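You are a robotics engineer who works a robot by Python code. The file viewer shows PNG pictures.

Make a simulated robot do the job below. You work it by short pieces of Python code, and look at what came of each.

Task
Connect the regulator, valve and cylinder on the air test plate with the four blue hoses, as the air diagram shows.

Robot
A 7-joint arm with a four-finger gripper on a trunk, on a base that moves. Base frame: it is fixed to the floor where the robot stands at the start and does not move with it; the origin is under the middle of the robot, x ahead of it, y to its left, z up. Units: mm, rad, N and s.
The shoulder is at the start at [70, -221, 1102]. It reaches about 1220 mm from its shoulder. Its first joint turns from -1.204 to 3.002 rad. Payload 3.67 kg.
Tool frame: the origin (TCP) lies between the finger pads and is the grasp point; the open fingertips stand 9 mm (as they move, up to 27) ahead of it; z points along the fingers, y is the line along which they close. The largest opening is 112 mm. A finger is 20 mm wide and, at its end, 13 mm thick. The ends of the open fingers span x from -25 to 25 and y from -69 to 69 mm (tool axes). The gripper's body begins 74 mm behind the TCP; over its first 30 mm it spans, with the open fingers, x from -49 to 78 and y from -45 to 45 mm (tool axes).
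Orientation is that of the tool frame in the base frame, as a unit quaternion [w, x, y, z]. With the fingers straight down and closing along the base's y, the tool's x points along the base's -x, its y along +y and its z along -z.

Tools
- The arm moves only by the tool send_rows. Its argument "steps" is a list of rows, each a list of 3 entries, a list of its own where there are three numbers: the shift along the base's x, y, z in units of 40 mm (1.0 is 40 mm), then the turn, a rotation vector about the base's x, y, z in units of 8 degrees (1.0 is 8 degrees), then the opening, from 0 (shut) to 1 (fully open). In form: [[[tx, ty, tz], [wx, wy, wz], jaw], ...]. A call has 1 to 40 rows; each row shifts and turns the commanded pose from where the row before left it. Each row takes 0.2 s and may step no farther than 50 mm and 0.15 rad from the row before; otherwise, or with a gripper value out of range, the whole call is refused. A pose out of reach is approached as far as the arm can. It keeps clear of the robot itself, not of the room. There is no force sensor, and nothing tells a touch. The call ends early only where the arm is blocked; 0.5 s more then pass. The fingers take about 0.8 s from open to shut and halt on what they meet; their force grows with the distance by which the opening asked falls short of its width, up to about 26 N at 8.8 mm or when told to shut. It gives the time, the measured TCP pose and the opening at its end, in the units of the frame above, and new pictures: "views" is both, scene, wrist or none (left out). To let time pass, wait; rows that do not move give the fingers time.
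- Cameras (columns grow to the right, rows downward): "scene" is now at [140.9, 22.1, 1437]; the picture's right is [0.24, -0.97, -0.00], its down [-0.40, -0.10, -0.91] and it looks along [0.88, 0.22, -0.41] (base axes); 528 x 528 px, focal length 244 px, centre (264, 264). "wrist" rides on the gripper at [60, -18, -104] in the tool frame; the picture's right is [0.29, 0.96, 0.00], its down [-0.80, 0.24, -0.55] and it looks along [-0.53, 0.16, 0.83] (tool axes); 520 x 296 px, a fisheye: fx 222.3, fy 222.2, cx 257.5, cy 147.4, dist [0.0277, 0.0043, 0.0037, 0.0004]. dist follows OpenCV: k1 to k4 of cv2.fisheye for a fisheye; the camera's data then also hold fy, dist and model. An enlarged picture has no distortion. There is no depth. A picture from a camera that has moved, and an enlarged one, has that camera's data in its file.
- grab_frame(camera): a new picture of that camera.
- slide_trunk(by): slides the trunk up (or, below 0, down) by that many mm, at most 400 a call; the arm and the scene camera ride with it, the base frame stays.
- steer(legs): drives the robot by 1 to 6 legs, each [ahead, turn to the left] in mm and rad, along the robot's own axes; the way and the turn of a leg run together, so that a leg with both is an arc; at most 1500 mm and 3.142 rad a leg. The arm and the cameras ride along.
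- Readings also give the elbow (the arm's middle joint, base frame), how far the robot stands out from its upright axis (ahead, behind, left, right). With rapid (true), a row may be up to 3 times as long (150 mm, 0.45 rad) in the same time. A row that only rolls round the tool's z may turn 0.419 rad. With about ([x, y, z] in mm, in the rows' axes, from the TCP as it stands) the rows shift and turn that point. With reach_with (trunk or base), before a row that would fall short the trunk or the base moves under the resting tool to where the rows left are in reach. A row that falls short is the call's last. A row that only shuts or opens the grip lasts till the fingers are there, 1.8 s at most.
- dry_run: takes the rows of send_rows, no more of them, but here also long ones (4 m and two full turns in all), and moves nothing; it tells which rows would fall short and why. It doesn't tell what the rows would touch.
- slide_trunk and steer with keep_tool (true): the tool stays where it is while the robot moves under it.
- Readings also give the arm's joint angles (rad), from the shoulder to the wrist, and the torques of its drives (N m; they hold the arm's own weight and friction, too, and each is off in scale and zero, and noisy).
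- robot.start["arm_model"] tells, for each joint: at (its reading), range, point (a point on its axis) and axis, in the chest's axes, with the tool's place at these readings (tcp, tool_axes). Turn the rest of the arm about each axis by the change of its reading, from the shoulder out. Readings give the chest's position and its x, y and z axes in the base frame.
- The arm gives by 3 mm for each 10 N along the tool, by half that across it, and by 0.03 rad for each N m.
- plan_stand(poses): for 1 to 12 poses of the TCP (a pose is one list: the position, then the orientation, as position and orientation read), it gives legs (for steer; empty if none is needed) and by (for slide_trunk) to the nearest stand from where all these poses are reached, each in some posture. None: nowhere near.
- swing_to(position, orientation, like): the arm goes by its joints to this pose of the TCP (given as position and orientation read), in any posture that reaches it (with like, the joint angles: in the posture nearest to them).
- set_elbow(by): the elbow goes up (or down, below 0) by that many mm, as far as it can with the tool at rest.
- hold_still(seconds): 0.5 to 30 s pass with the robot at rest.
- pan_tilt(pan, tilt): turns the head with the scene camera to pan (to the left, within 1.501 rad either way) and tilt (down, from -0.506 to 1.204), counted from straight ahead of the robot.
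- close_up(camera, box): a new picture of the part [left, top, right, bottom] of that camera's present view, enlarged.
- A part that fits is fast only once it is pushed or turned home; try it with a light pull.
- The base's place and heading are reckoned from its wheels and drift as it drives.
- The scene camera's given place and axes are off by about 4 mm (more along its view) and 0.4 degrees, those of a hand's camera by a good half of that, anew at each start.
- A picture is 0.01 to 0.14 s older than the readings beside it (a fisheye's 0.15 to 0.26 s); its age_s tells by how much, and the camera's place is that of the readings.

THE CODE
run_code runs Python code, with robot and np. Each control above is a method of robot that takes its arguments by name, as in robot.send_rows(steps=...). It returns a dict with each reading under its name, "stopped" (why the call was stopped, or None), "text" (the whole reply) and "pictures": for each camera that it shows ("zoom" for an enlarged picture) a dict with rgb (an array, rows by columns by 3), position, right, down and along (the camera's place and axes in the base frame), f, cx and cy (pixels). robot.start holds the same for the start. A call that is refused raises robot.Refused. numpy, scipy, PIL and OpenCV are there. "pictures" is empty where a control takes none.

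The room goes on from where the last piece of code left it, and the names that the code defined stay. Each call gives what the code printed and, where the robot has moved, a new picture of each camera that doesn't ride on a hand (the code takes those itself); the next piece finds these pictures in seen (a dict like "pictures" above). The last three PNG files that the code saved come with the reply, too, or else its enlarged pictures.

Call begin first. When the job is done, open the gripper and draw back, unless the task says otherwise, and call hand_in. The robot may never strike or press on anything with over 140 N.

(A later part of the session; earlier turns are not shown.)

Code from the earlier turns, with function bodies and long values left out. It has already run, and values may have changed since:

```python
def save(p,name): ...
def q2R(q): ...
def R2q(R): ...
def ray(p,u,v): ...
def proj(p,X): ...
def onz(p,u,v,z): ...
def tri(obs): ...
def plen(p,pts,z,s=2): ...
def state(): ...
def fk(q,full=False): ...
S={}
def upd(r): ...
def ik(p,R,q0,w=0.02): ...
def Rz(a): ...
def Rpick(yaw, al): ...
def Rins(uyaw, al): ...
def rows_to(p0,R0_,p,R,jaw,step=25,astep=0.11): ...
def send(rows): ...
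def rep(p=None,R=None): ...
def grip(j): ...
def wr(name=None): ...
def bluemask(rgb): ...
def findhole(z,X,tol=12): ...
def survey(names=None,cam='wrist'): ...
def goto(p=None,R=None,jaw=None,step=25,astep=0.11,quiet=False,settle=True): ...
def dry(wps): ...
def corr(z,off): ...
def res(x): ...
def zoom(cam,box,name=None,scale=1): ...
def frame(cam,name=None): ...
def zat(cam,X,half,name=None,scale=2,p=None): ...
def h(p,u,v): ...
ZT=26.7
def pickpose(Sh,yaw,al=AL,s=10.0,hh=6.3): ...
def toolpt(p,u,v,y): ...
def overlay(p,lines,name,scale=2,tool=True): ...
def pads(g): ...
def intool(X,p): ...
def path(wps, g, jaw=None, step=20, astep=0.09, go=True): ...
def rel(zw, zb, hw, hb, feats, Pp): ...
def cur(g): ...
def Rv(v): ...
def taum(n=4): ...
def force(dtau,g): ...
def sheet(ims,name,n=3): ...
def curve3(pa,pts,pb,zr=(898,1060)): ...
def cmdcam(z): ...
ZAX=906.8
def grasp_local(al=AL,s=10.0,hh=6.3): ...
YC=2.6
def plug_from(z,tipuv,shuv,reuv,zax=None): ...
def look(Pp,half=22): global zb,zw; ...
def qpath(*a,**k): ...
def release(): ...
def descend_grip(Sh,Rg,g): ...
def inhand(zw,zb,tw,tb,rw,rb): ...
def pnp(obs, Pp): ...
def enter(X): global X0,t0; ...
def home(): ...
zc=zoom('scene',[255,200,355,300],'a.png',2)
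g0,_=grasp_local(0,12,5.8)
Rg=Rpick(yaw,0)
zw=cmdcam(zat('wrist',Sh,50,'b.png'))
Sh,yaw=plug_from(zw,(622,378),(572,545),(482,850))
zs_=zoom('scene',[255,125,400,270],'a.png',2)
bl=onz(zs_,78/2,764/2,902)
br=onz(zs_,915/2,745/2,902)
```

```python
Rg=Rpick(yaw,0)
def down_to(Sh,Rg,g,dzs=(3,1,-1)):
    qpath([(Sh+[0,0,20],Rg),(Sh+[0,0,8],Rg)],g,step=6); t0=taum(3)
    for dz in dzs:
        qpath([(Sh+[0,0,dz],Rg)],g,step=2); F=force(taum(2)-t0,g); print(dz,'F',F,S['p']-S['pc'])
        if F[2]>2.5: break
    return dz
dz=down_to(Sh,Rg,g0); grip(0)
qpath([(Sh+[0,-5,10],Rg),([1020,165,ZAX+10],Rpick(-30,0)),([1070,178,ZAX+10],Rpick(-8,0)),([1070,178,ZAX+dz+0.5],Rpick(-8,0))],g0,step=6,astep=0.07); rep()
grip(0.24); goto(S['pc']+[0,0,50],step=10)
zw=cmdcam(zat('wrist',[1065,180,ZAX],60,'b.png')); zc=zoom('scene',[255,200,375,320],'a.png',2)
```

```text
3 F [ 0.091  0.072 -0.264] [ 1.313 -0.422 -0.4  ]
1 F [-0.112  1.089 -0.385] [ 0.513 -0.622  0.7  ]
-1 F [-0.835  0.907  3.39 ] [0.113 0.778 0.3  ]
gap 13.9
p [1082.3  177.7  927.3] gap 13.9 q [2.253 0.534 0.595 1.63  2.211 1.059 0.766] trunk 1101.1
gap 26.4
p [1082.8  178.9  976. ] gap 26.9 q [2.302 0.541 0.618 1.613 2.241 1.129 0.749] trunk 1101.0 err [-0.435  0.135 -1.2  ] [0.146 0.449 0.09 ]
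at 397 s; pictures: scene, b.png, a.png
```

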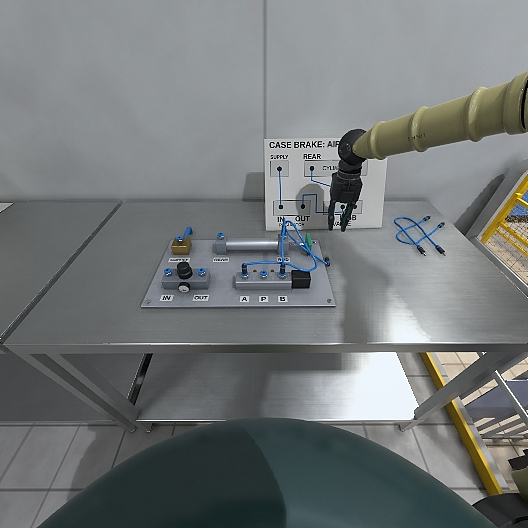

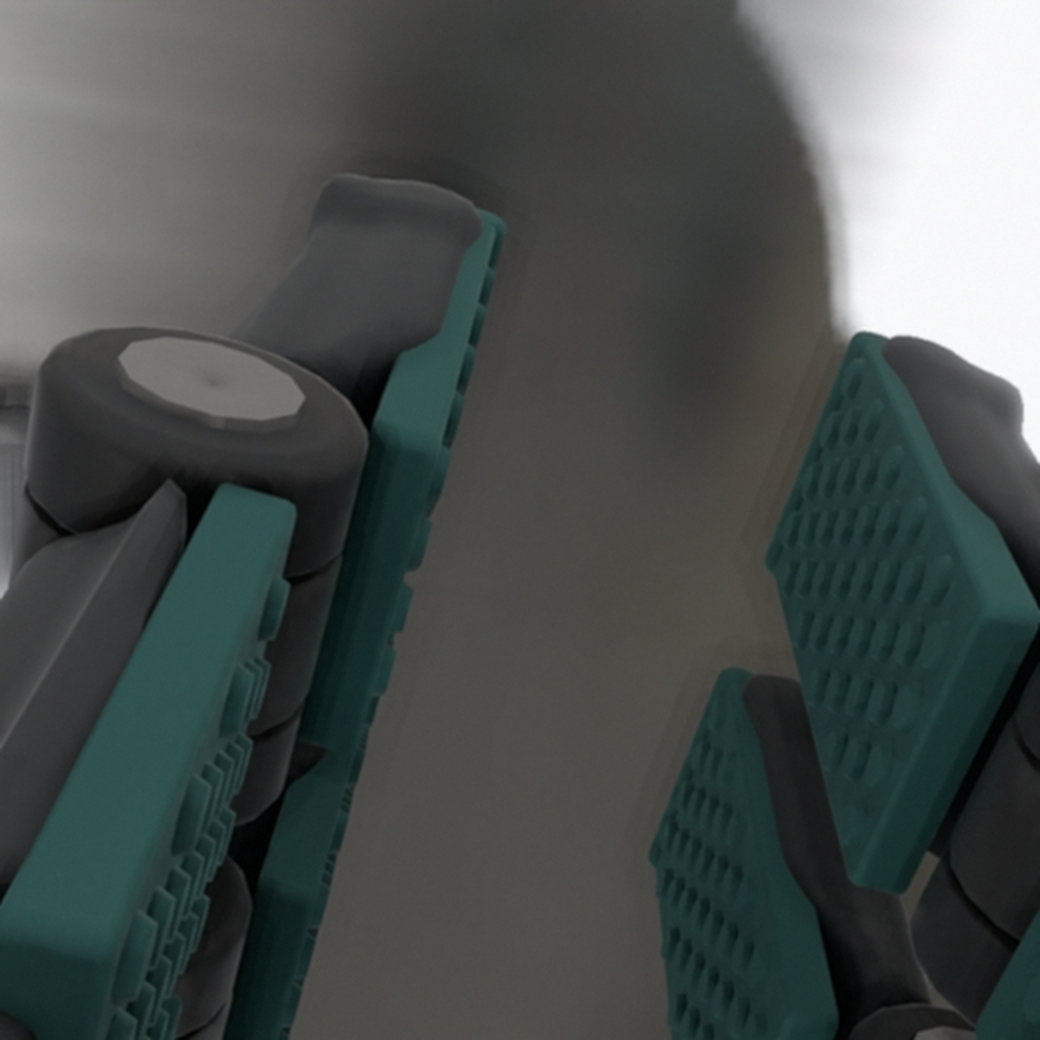

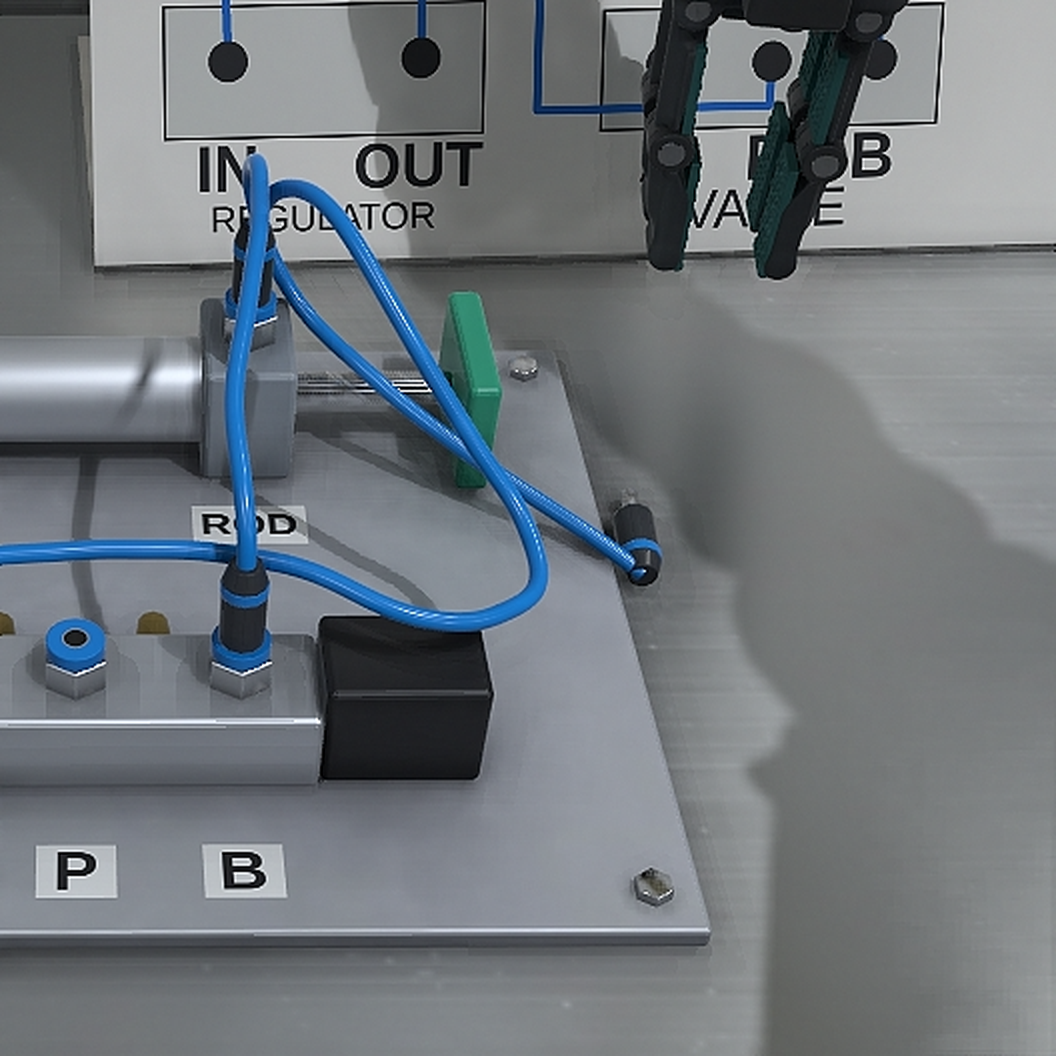

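```python
Sh,yaw=plug_from(zc,(627,493),(632,515),(644,570))
Sh=Sh+[-4,-1,0]; g0,_=grasp_local(0,15,5.8); Rg=Rpick(0,0)
qpath([(Sh+[0,-10,60],Rg),(Sh+[0,0,32],Rg)],g0,jaw=0.26,step=10); rep()
zw=cmdcam(zat('wrist',Sh,50,'b.png')); zb=zat('scene',Sh+[0,0,20],30,'c.png')
```

```text
tip [988.019 224.817 906.8  ] sh [976.111 225.271 906.8  ] rear [947.498 226.534 906.8  ] yaw -2.4259970664070614 len 11.916490021371171 28.641300744045857
p [982.1 227.2 960.7] gap 28.8 q [2.4   0.557 0.602 1.897 2.178 1.028 0.82 ] trunk 1100.7
at 400 s; pictures: scene, b.png, c.png
```

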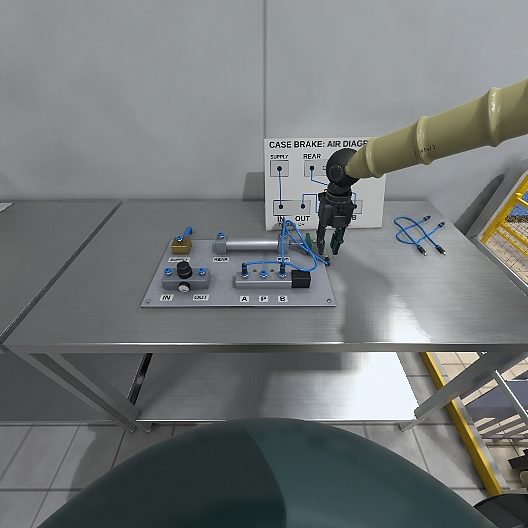

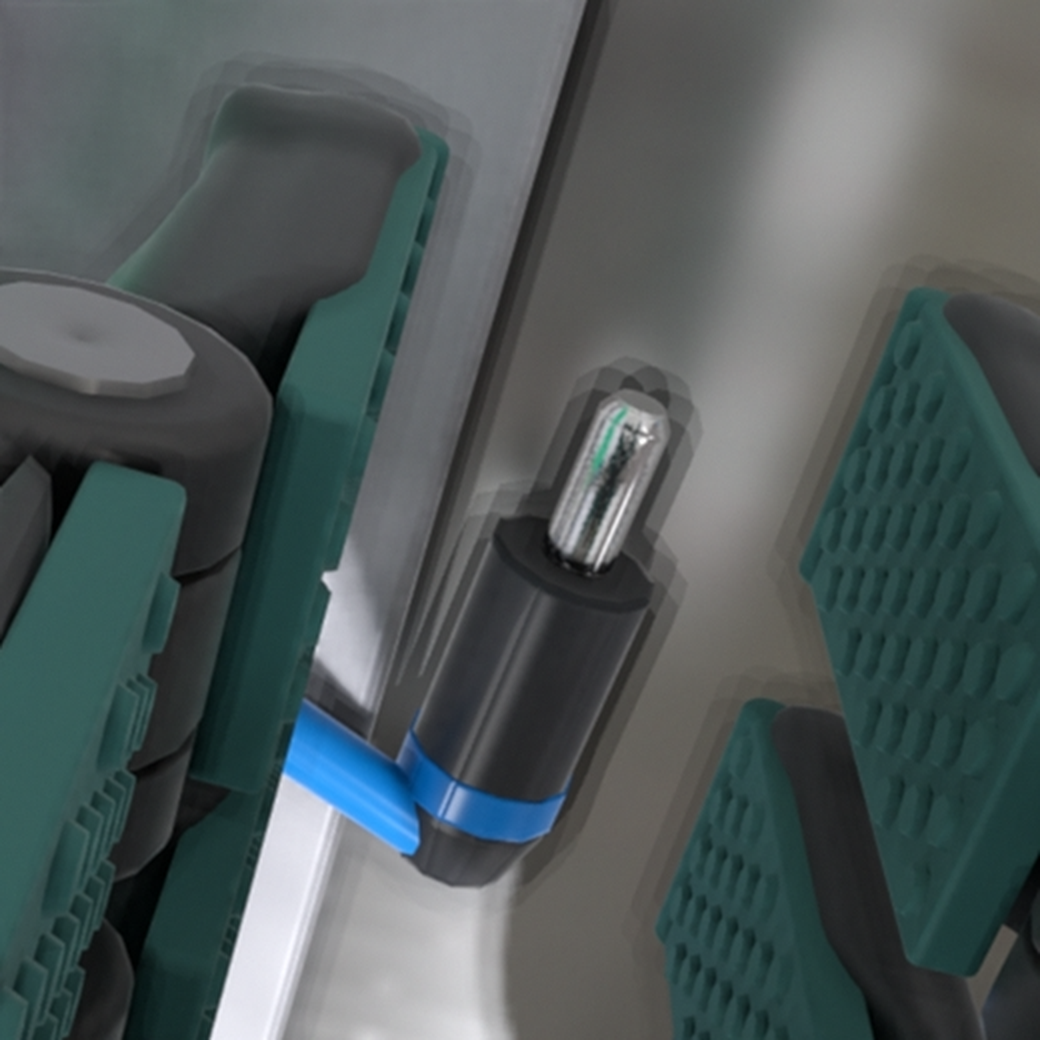

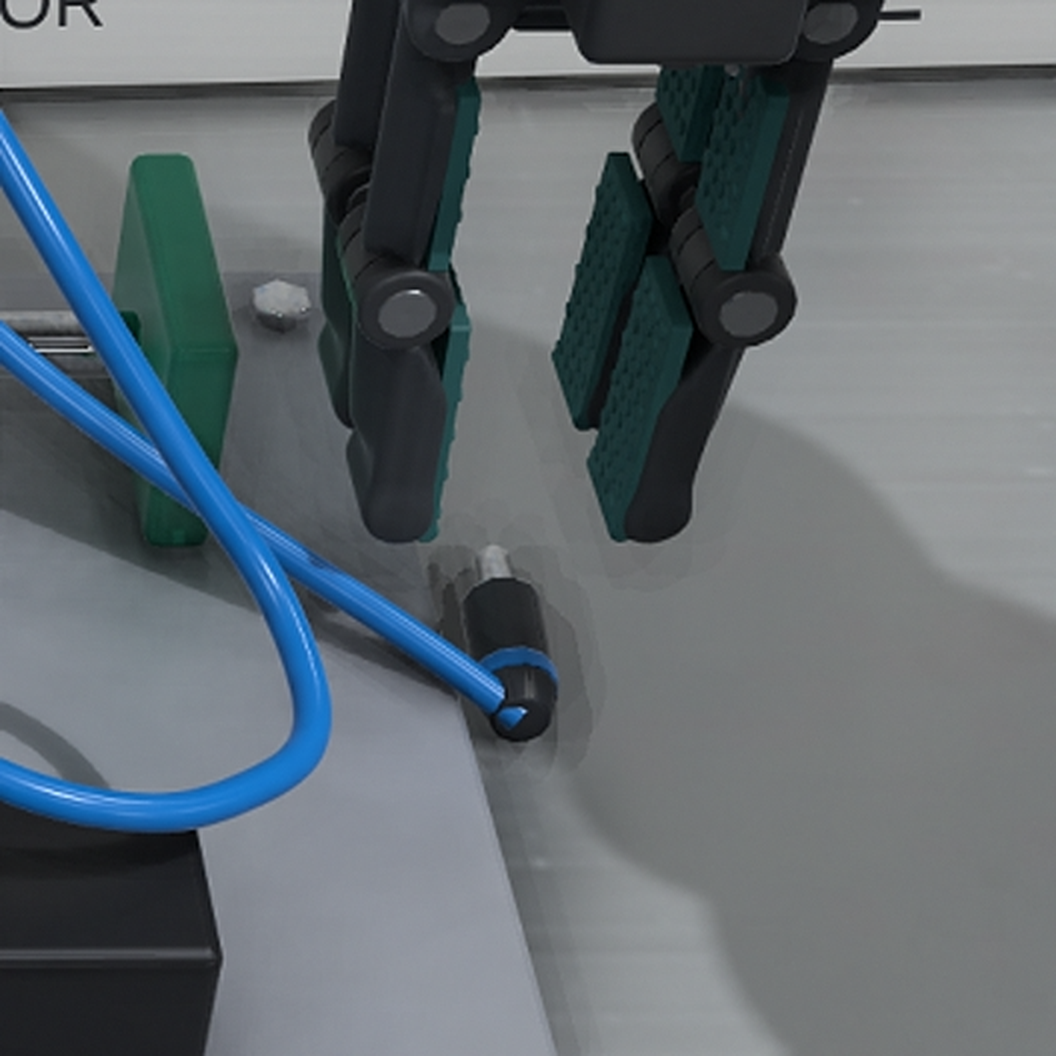

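```python
Sh,yaw=plug_from(zw,(636,403),(573,565),(462,850))
g0,_=grasp_local(0,13,5.8); Rg=Rpick(-3,0)
C=Sh+[0,-3.5,0]
dz=down_to(C+[0,0,7],Rg,g0,dzs=(3,1,0,-1,-2)); print('plate touch at',7+dz)
zb=zat('scene',Sh+[0,0,10],22,'a.png')
qpath([(C+[0,0,7+dz+1.5],Rg),(C+[0,-32,7+dz+1.5],Rg)],g0,step=3)
zw=cmdcam(zat('wrist',cur(g0),50,'b.png')); zb=zat('scene',Sh+[0,-20,10],22,'c.png')
```

```text
tip [984.603 219.5   906.8  ] sh [970.478 220.069 906.8  ] rear [942.269 221.219 906.8  ] yaw -2.3251151119716655 len 14.137327451698782 28.23240294815682
3 F [-0.12  -0.041  1.292] [-0.097  1.862 -0.5  ]
1 F [0.087 0.354 1.159] [ 1.203 -0.638  0.2  ]
0 F [-0.616  1.206  3.182] [ 1.203 -0.738  0.9  ]
plate touch at 7
at 410 s; pictures: scene, a.png, b.png, c.png
```

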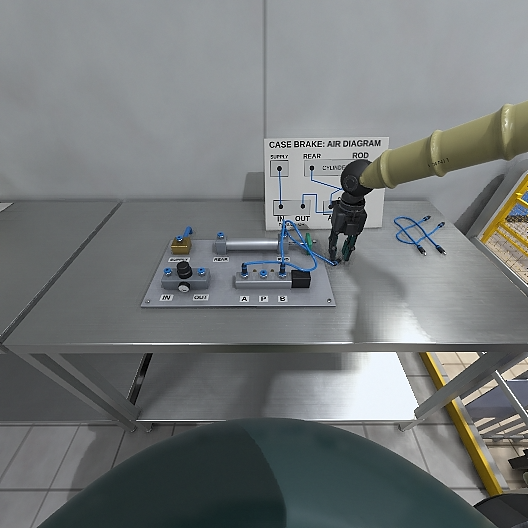

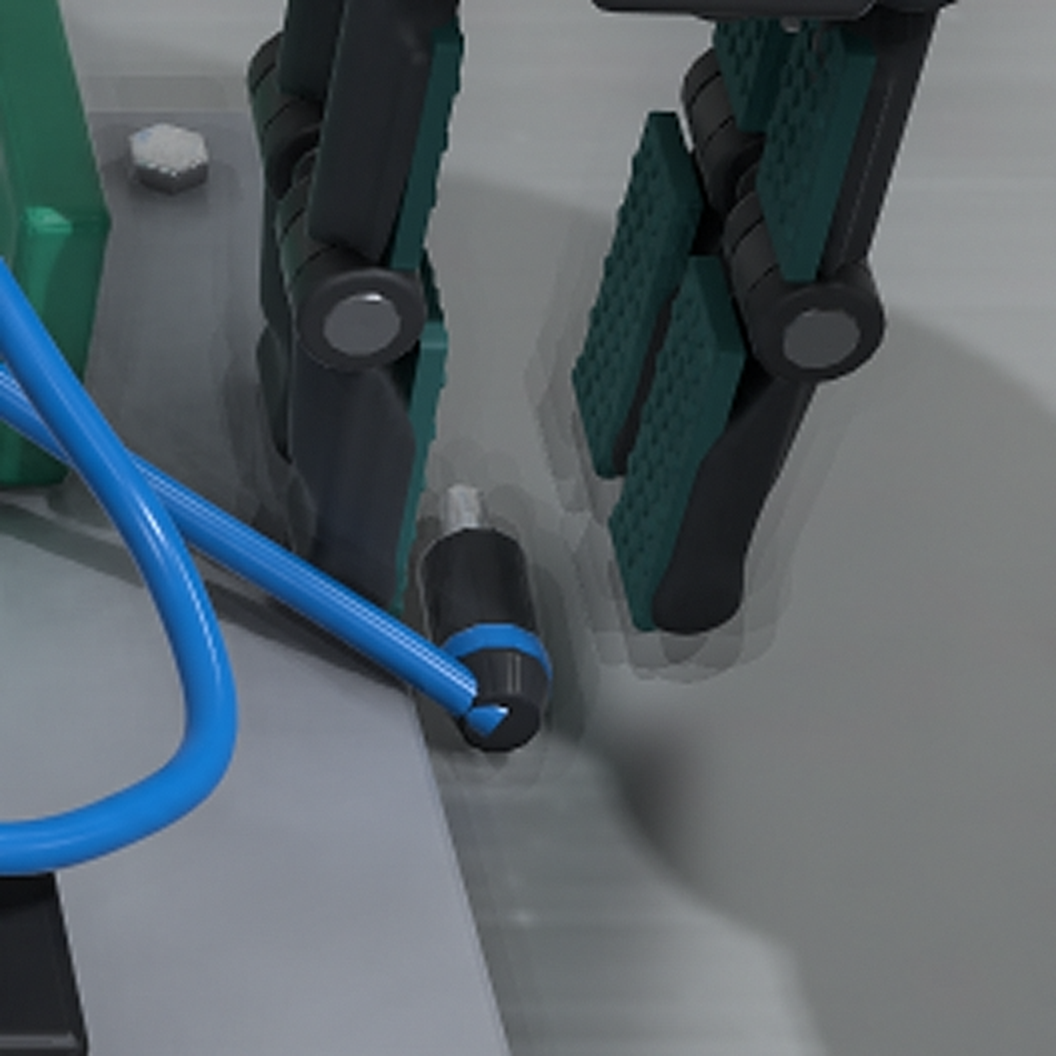

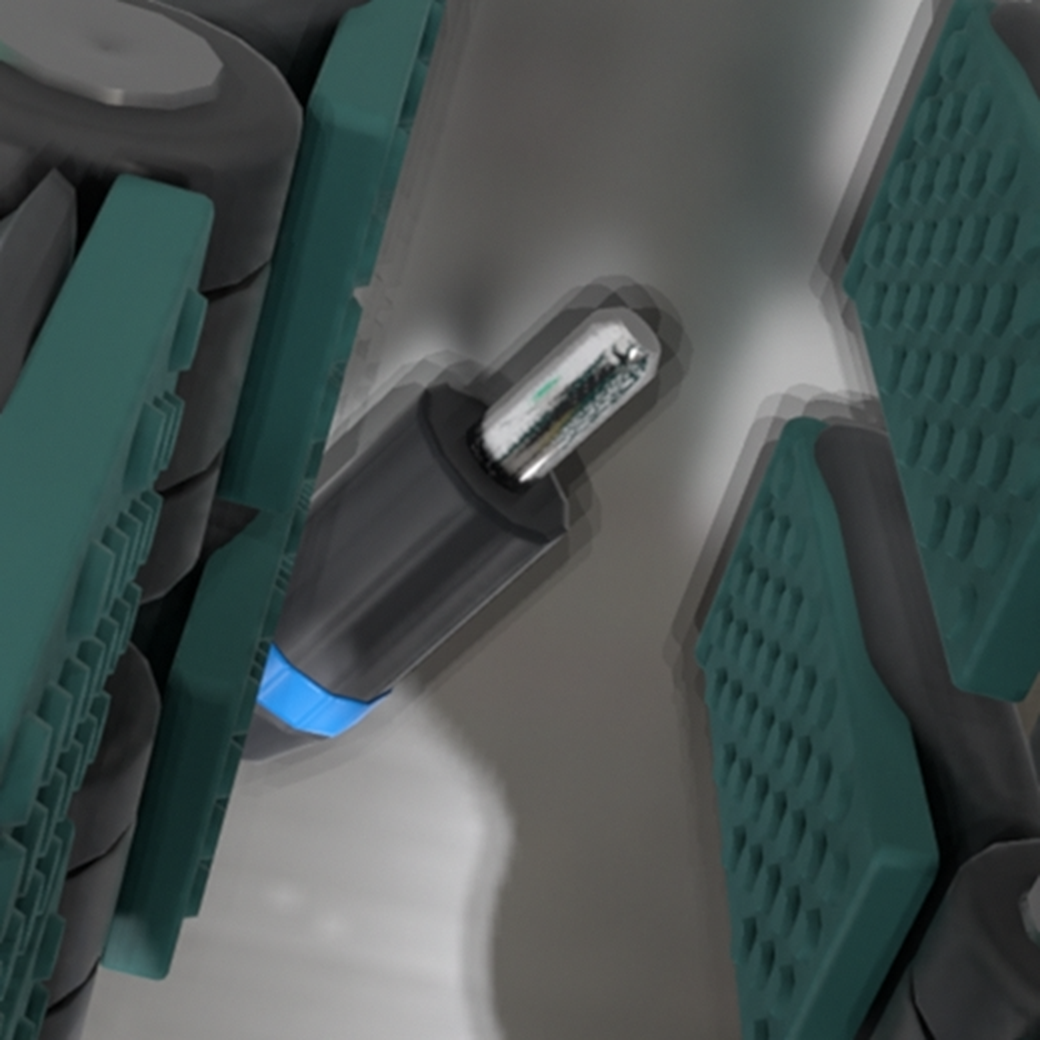

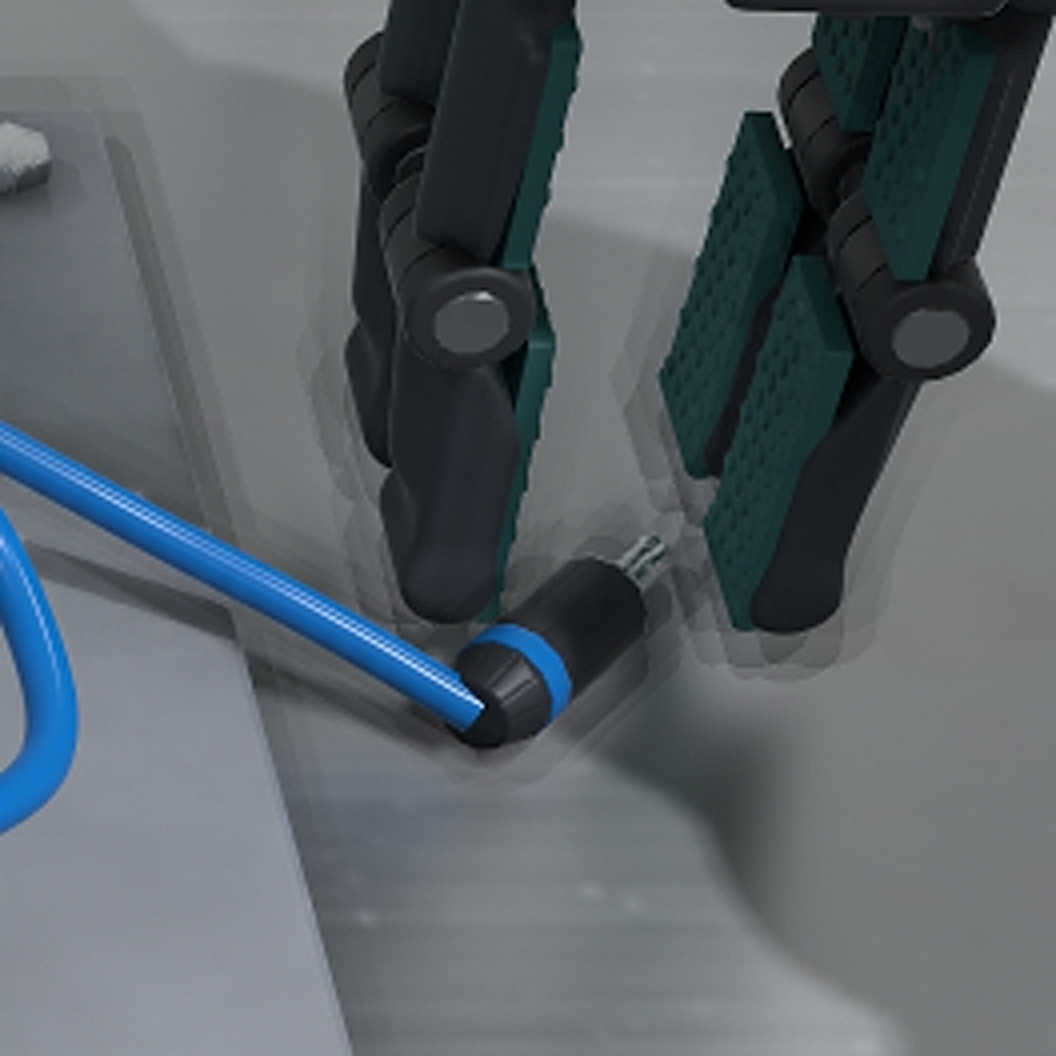

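```python
Sh,yaw=plug_from(zw,(635,330),(499,462),(275,712))
print('now',cur(g0))
Rg=Rpick(yaw,0); g0,_=grasp_local(0,16,5.8)
C=Sh+Rg[:,1]*(S['gap']/2-7.3)   # left pad stays beside the plug
qpath([(C+[0,0,8],Rg)],g0,step=2,astep=0.05); t0=taum(3)
for dz in (3,1,0,-1):
    qpath([(C+[0,0,dz],Rg)],g0,step=2); F=force(taum(2)-t0,g0); print(dz,F)
    if F[2]>2.2: break
zt=dz+0.7
qpath([(C+[0,0,zt],Rg)],g0,step=2)
grip(0.105)
zw=cmdcam(zoom('wrist',[205,95,293,183],'b.png',2)); zb=zat('scene',Sh,22,'c.png')
```

```text
tip [978.213 180.625 906.8  ] sh [966.198 187.139 906.8  ] rear [941.381 198.521 906.8  ] yaw -25.914684739709934 len 13.66713158483848 27.30209279420387
now [970.478 184.569 915.3  ]
3 [-0.498 -0.06   1.017]
1 [-0.041 -0.162  0.087]
0 [-0.953  0.709  2.755]
gap 14.4
at 418 s; pictures: scene, b.png, c.png
```

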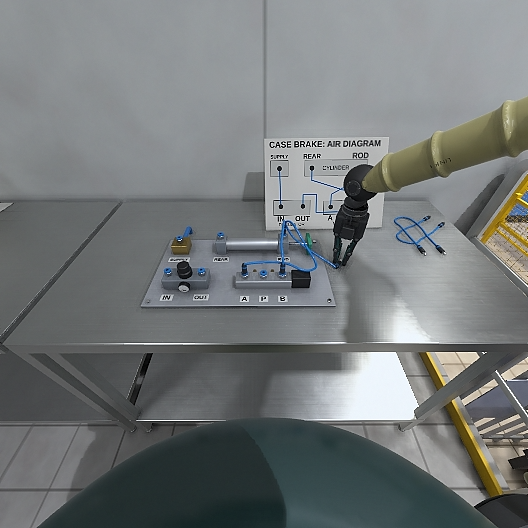

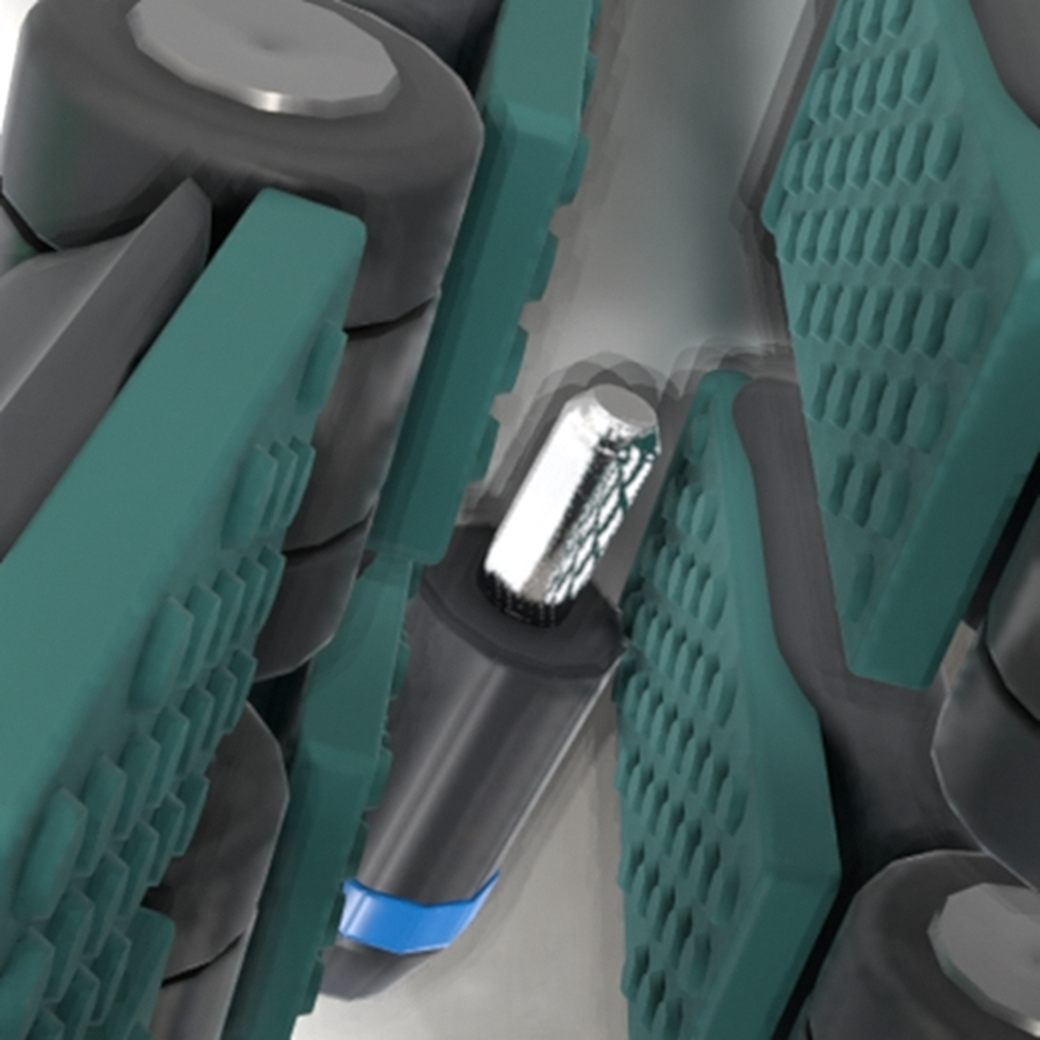

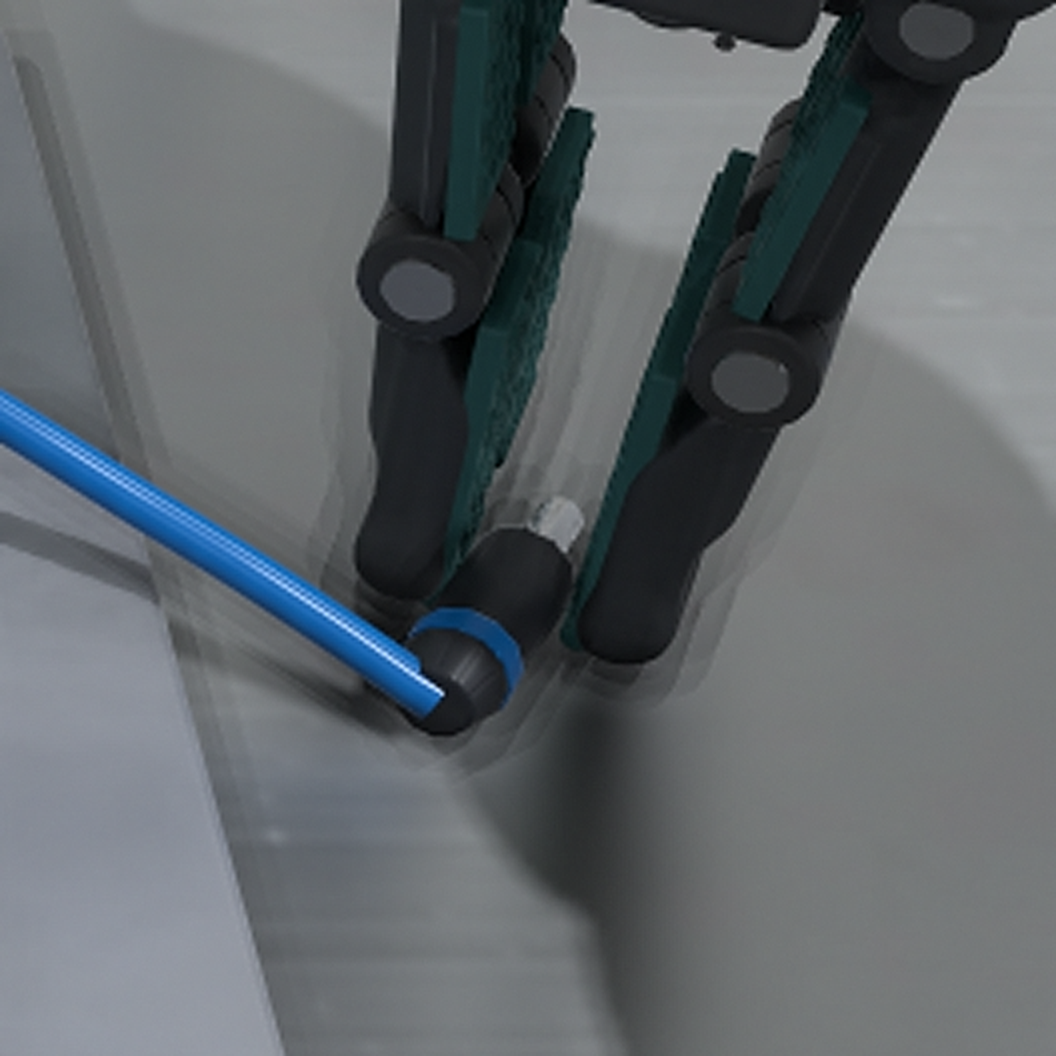

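```python
Sh,yaw=plug_from(zw,(625,405),(522,603),(355,955))
gs=S['Rc'].T@(Sh-S['pc']); print(gs)
Rg=Rpick(-26-(72+yaw),0)
qpath([(Sh+[0,0,3],S['Rc']),([958,172,ZAX+3],Rg),([958,172,ZAX],Rg)],gs,step=3,astep=0.06)
grip(0.2); grip(0.28); upd(robot.hold_still(seconds=1))
zw=cmdcam(zat('wrist',[953,182,ZAX],50,'b.png')); zb=zat('scene',Sh,30,'c.png')
```

```text
tip [963.614 177.422 906.8  ] sh [951.47  185.377 906.8  ] rear [926.339 200.71  906.8  ] yaw -31.99516781934065 len 14.516833797552724 29.439691903627477
[-21.477   3.521  21.6  ]
gap 22.8
gap 31.6
at 424 s; pictures: scene, b.png, c.png
```

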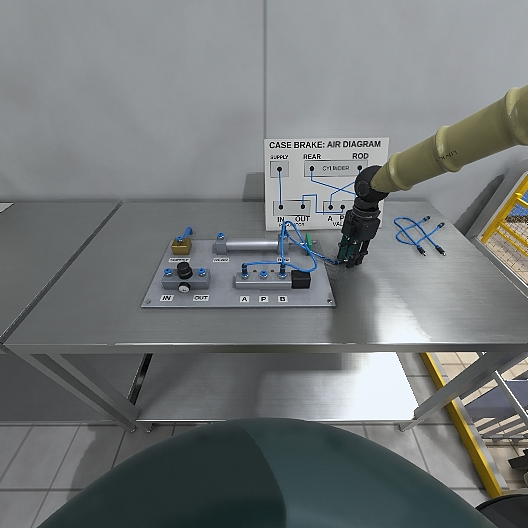

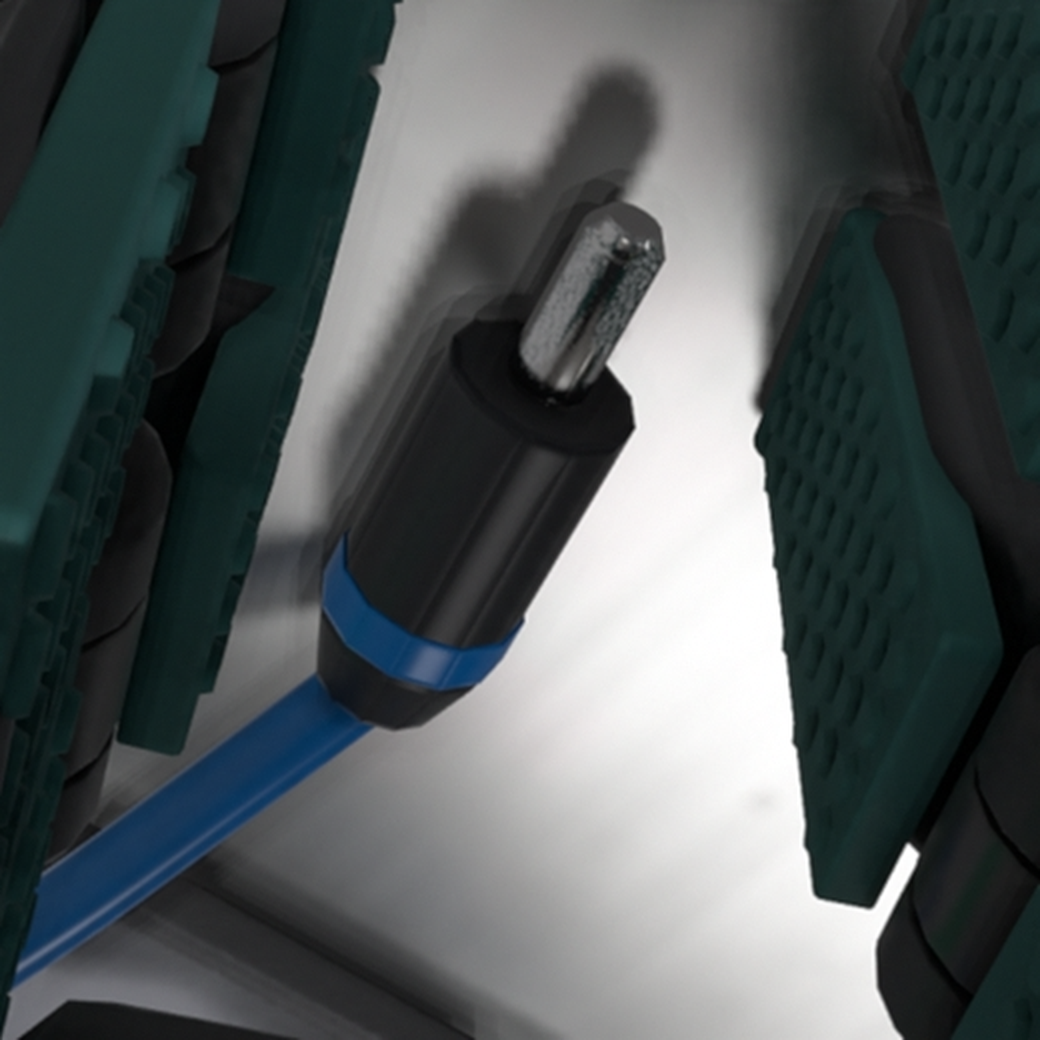

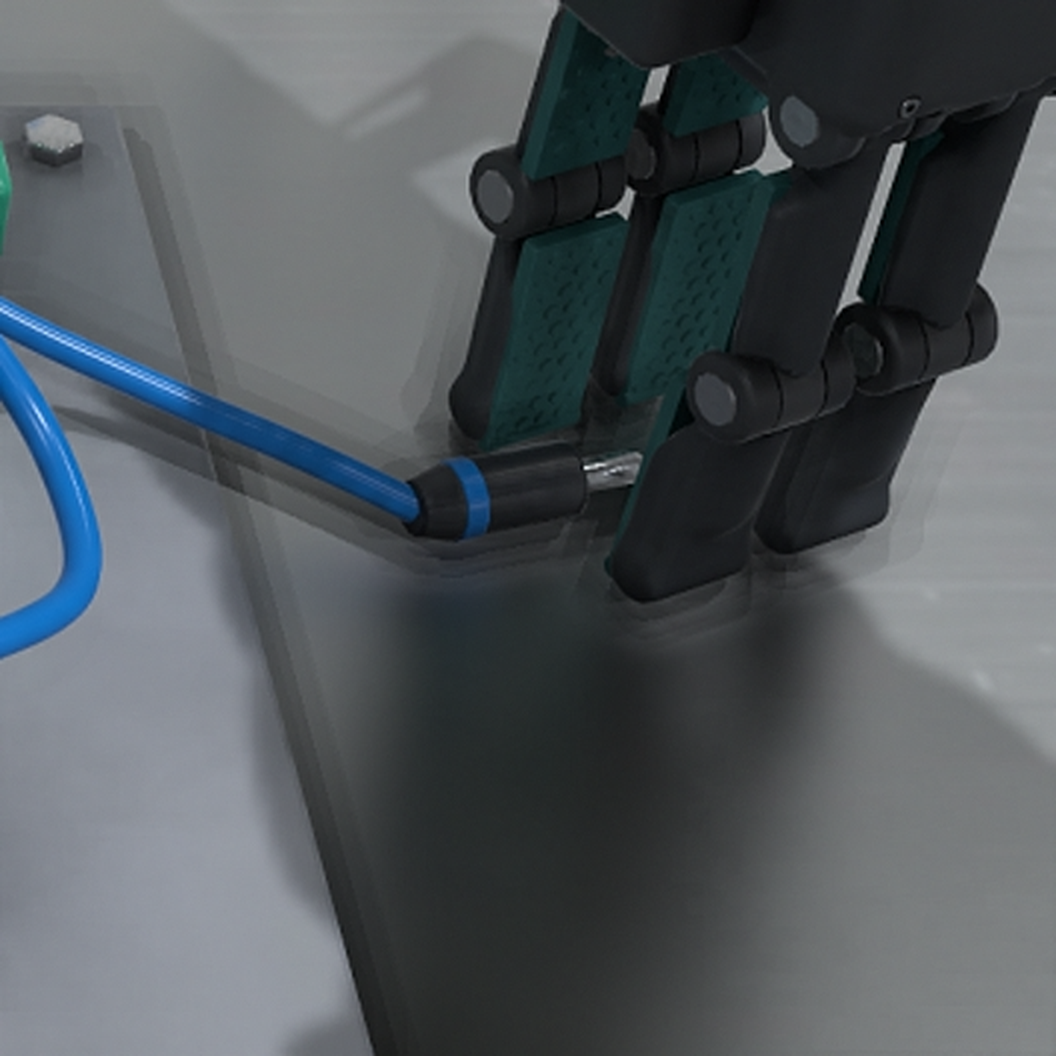

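```python
Sh,yaw=plug_from(zw,(632,222),(544,385),(372,678))
Rg=Rpick(yaw,0); g0,_=grasp_local(0,17.5,5.8)
qpath([(Sh+[0,0,3],Rg),(Sh+[0,0,zt],Rg)],g0,step=3,astep=0.05)
grip(0.098)
zw=cmdcam(zoom('wrist',[205,95,293,183],'a.png',2))
Rt=Rpick(-10,0); Xt=np.array([1062,176,ZAX])
qpath([(Sh+[0,-3,8],Rg),([1015,165,ZAX+8],Rpick(-35,0)),(Xt+[0,0,8],Rt)],g0,step=6,astep=0.07); t0=taum(3)
for dz in (3,1,0,-1,-2):
    qpath([(Xt+[0,0,dz],Rt)],g0,step=2); F=force(taum(2)-t0,g0); print(dz,F)
    if F[2]>2.2: break
zt=dz
zw=cmdcam(zoom('wrist',[205,95,293,183],'b.png',2)); zc=zoom('scene',[255,200,375,320],'c.png',2)
```

```text
tip [962.364 159.699 906.8  ] sh [958.583 173.113 906.8  ] rear [951.542 201.5   906.8  ] yaw -75.48590813341605 len 13.93616615161591 29.24717545757066
gap 13.9
3 [-0.024  0.012 -0.258]
1 [0.4   0.36  1.362]
0 [1.114 0.472 4.198]
at 436 s; pictures: scene, a.png, b.png, c.png
```

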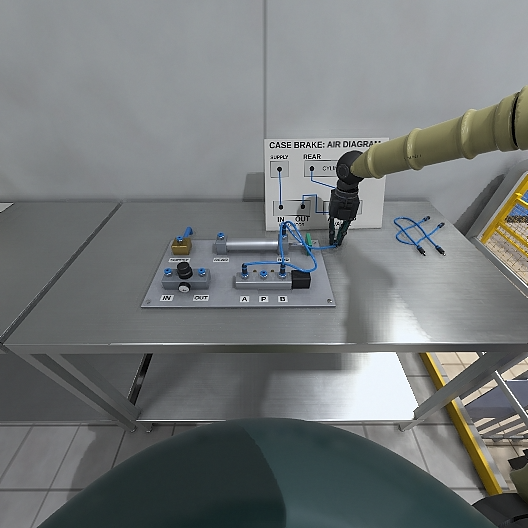

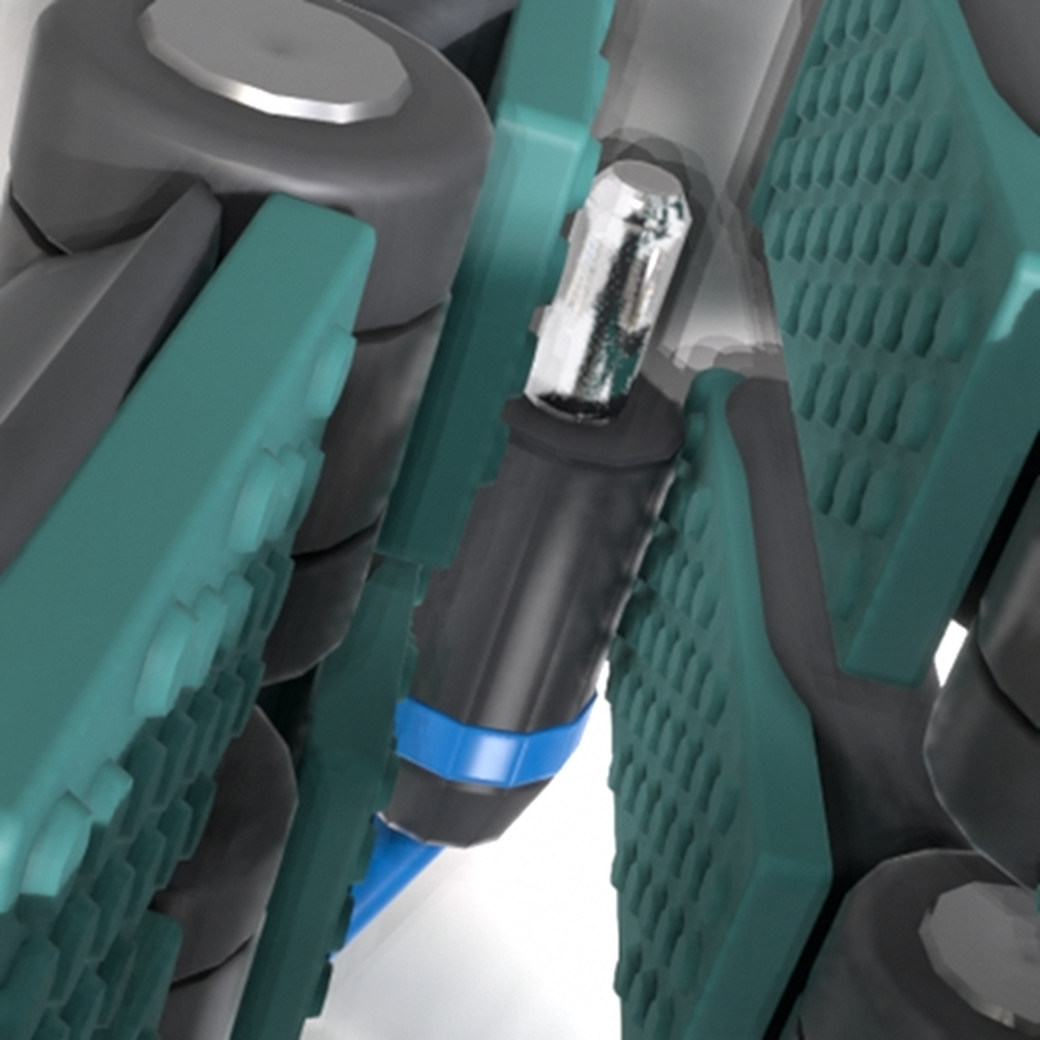

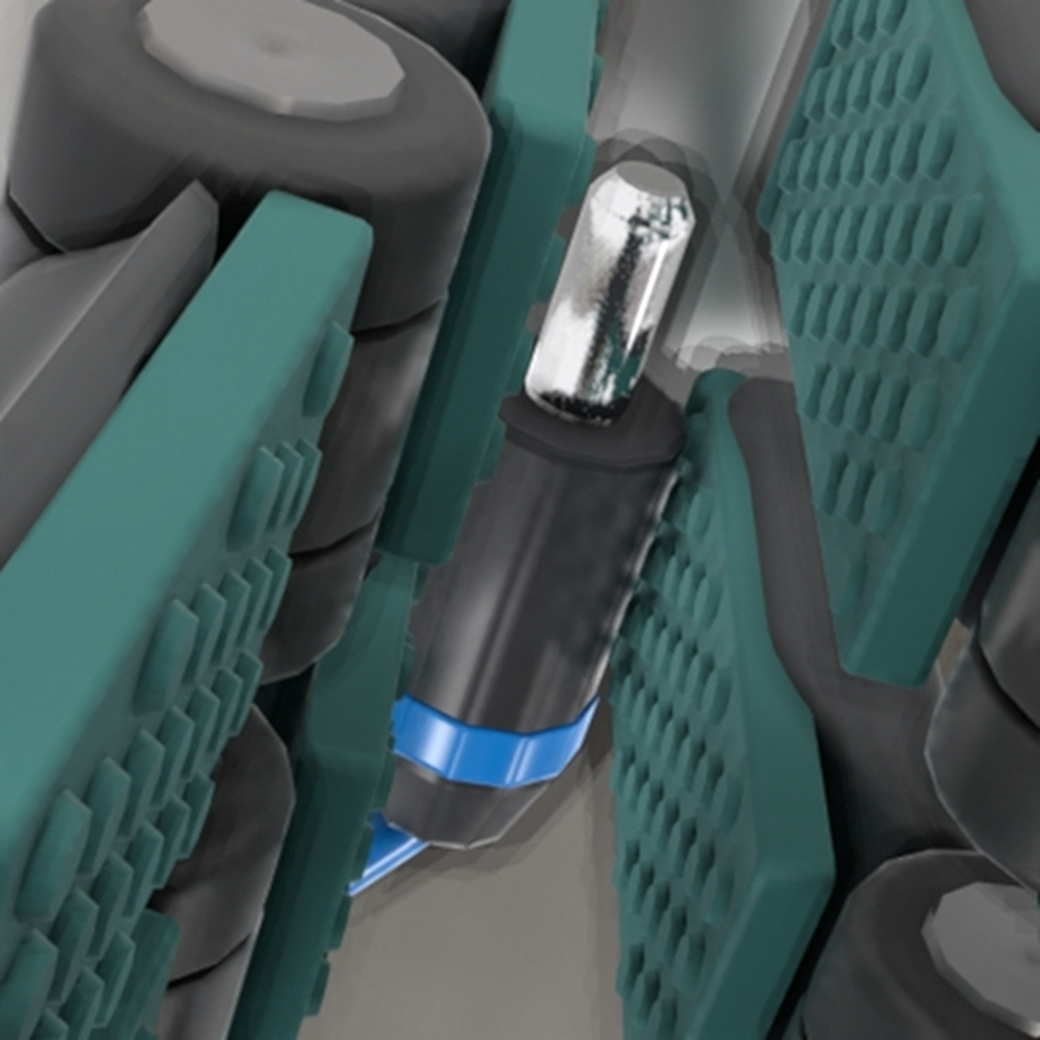

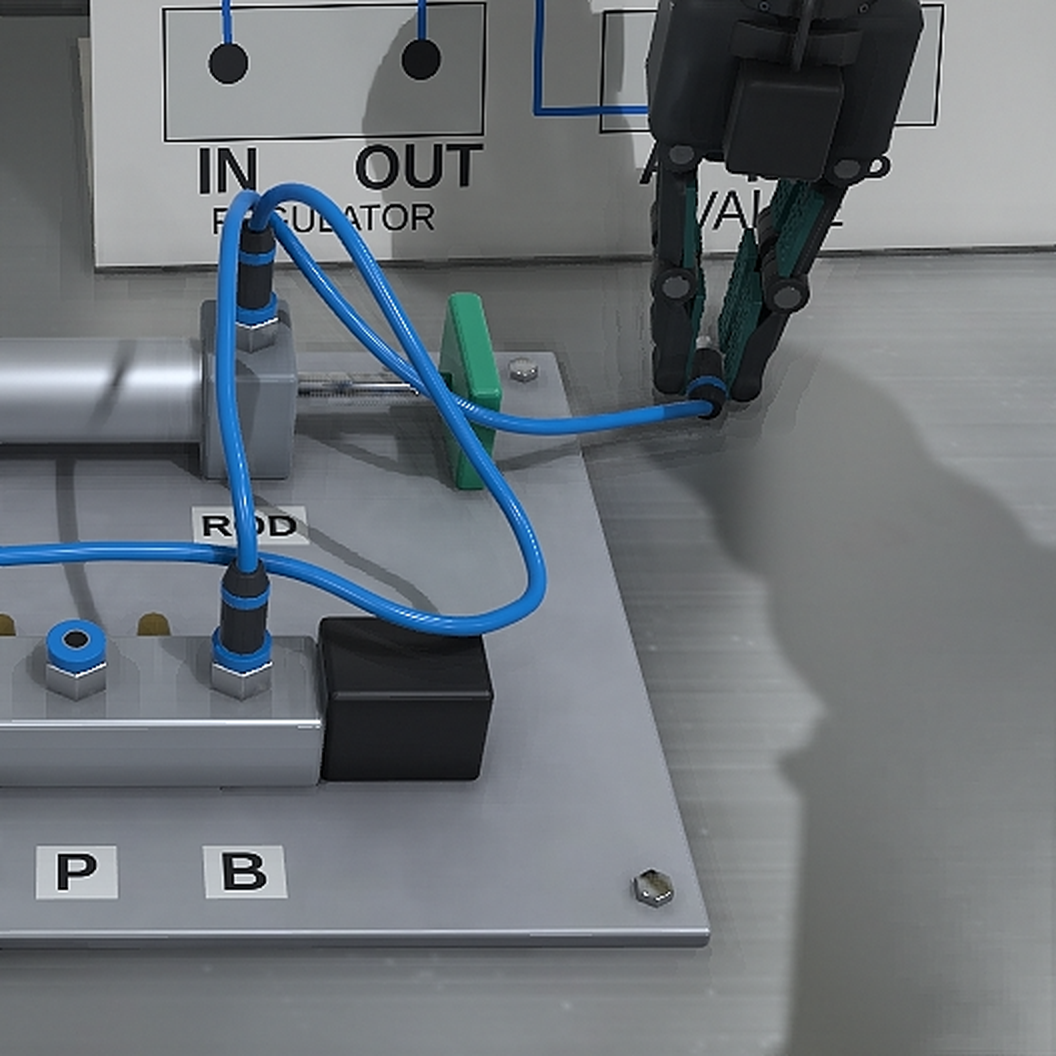

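```python
gc=np.array([-25,YC,ZT]); Cn=cur(gc)+[0,0,0.5]
path([(Cn,Rpick(-10,30)),(Cn,Rpick(-10,62))],gc,go=False)
ims=[]
for al in (15,30,45):
    qpath([(Cn,Rpick(-10,al))],gc,astep=0.04); print(al,S['p']-S['pc'],S['q'],S['gap'],S['tau']); ims.append(zoom('wrist',[205,95,293,183])['rgb'])
ims.append(zat('scene',Cn+[-15,0,10],22)['rgb']); sheet(ims,'a.png',2)
```

```text
every row is in reach
15 [ 0.007 -0.206 -1.461] [2.389 0.525 0.483 1.845 1.953 0.792 1.051] 13.9 [30.71 -8.1  12.88 -5.7   0.02  0.08  0.16]
30 [-1.592  1.242  0.077] [2.494 0.417 0.328 2.009 1.504 0.546 1.534] 13.9 [28.96 -9.36 10.01 -6.01 -0.12  0.09  0.19]
45 [-0.334 -0.408 -0.457] [2.47  0.473 0.363 2.142 0.88  0.719 2.073] 13.9 [26.73 -8.97  9.54 -4.74 -0.19  0.05  0.19]
at 442 s; pictures: scene, a.png
```

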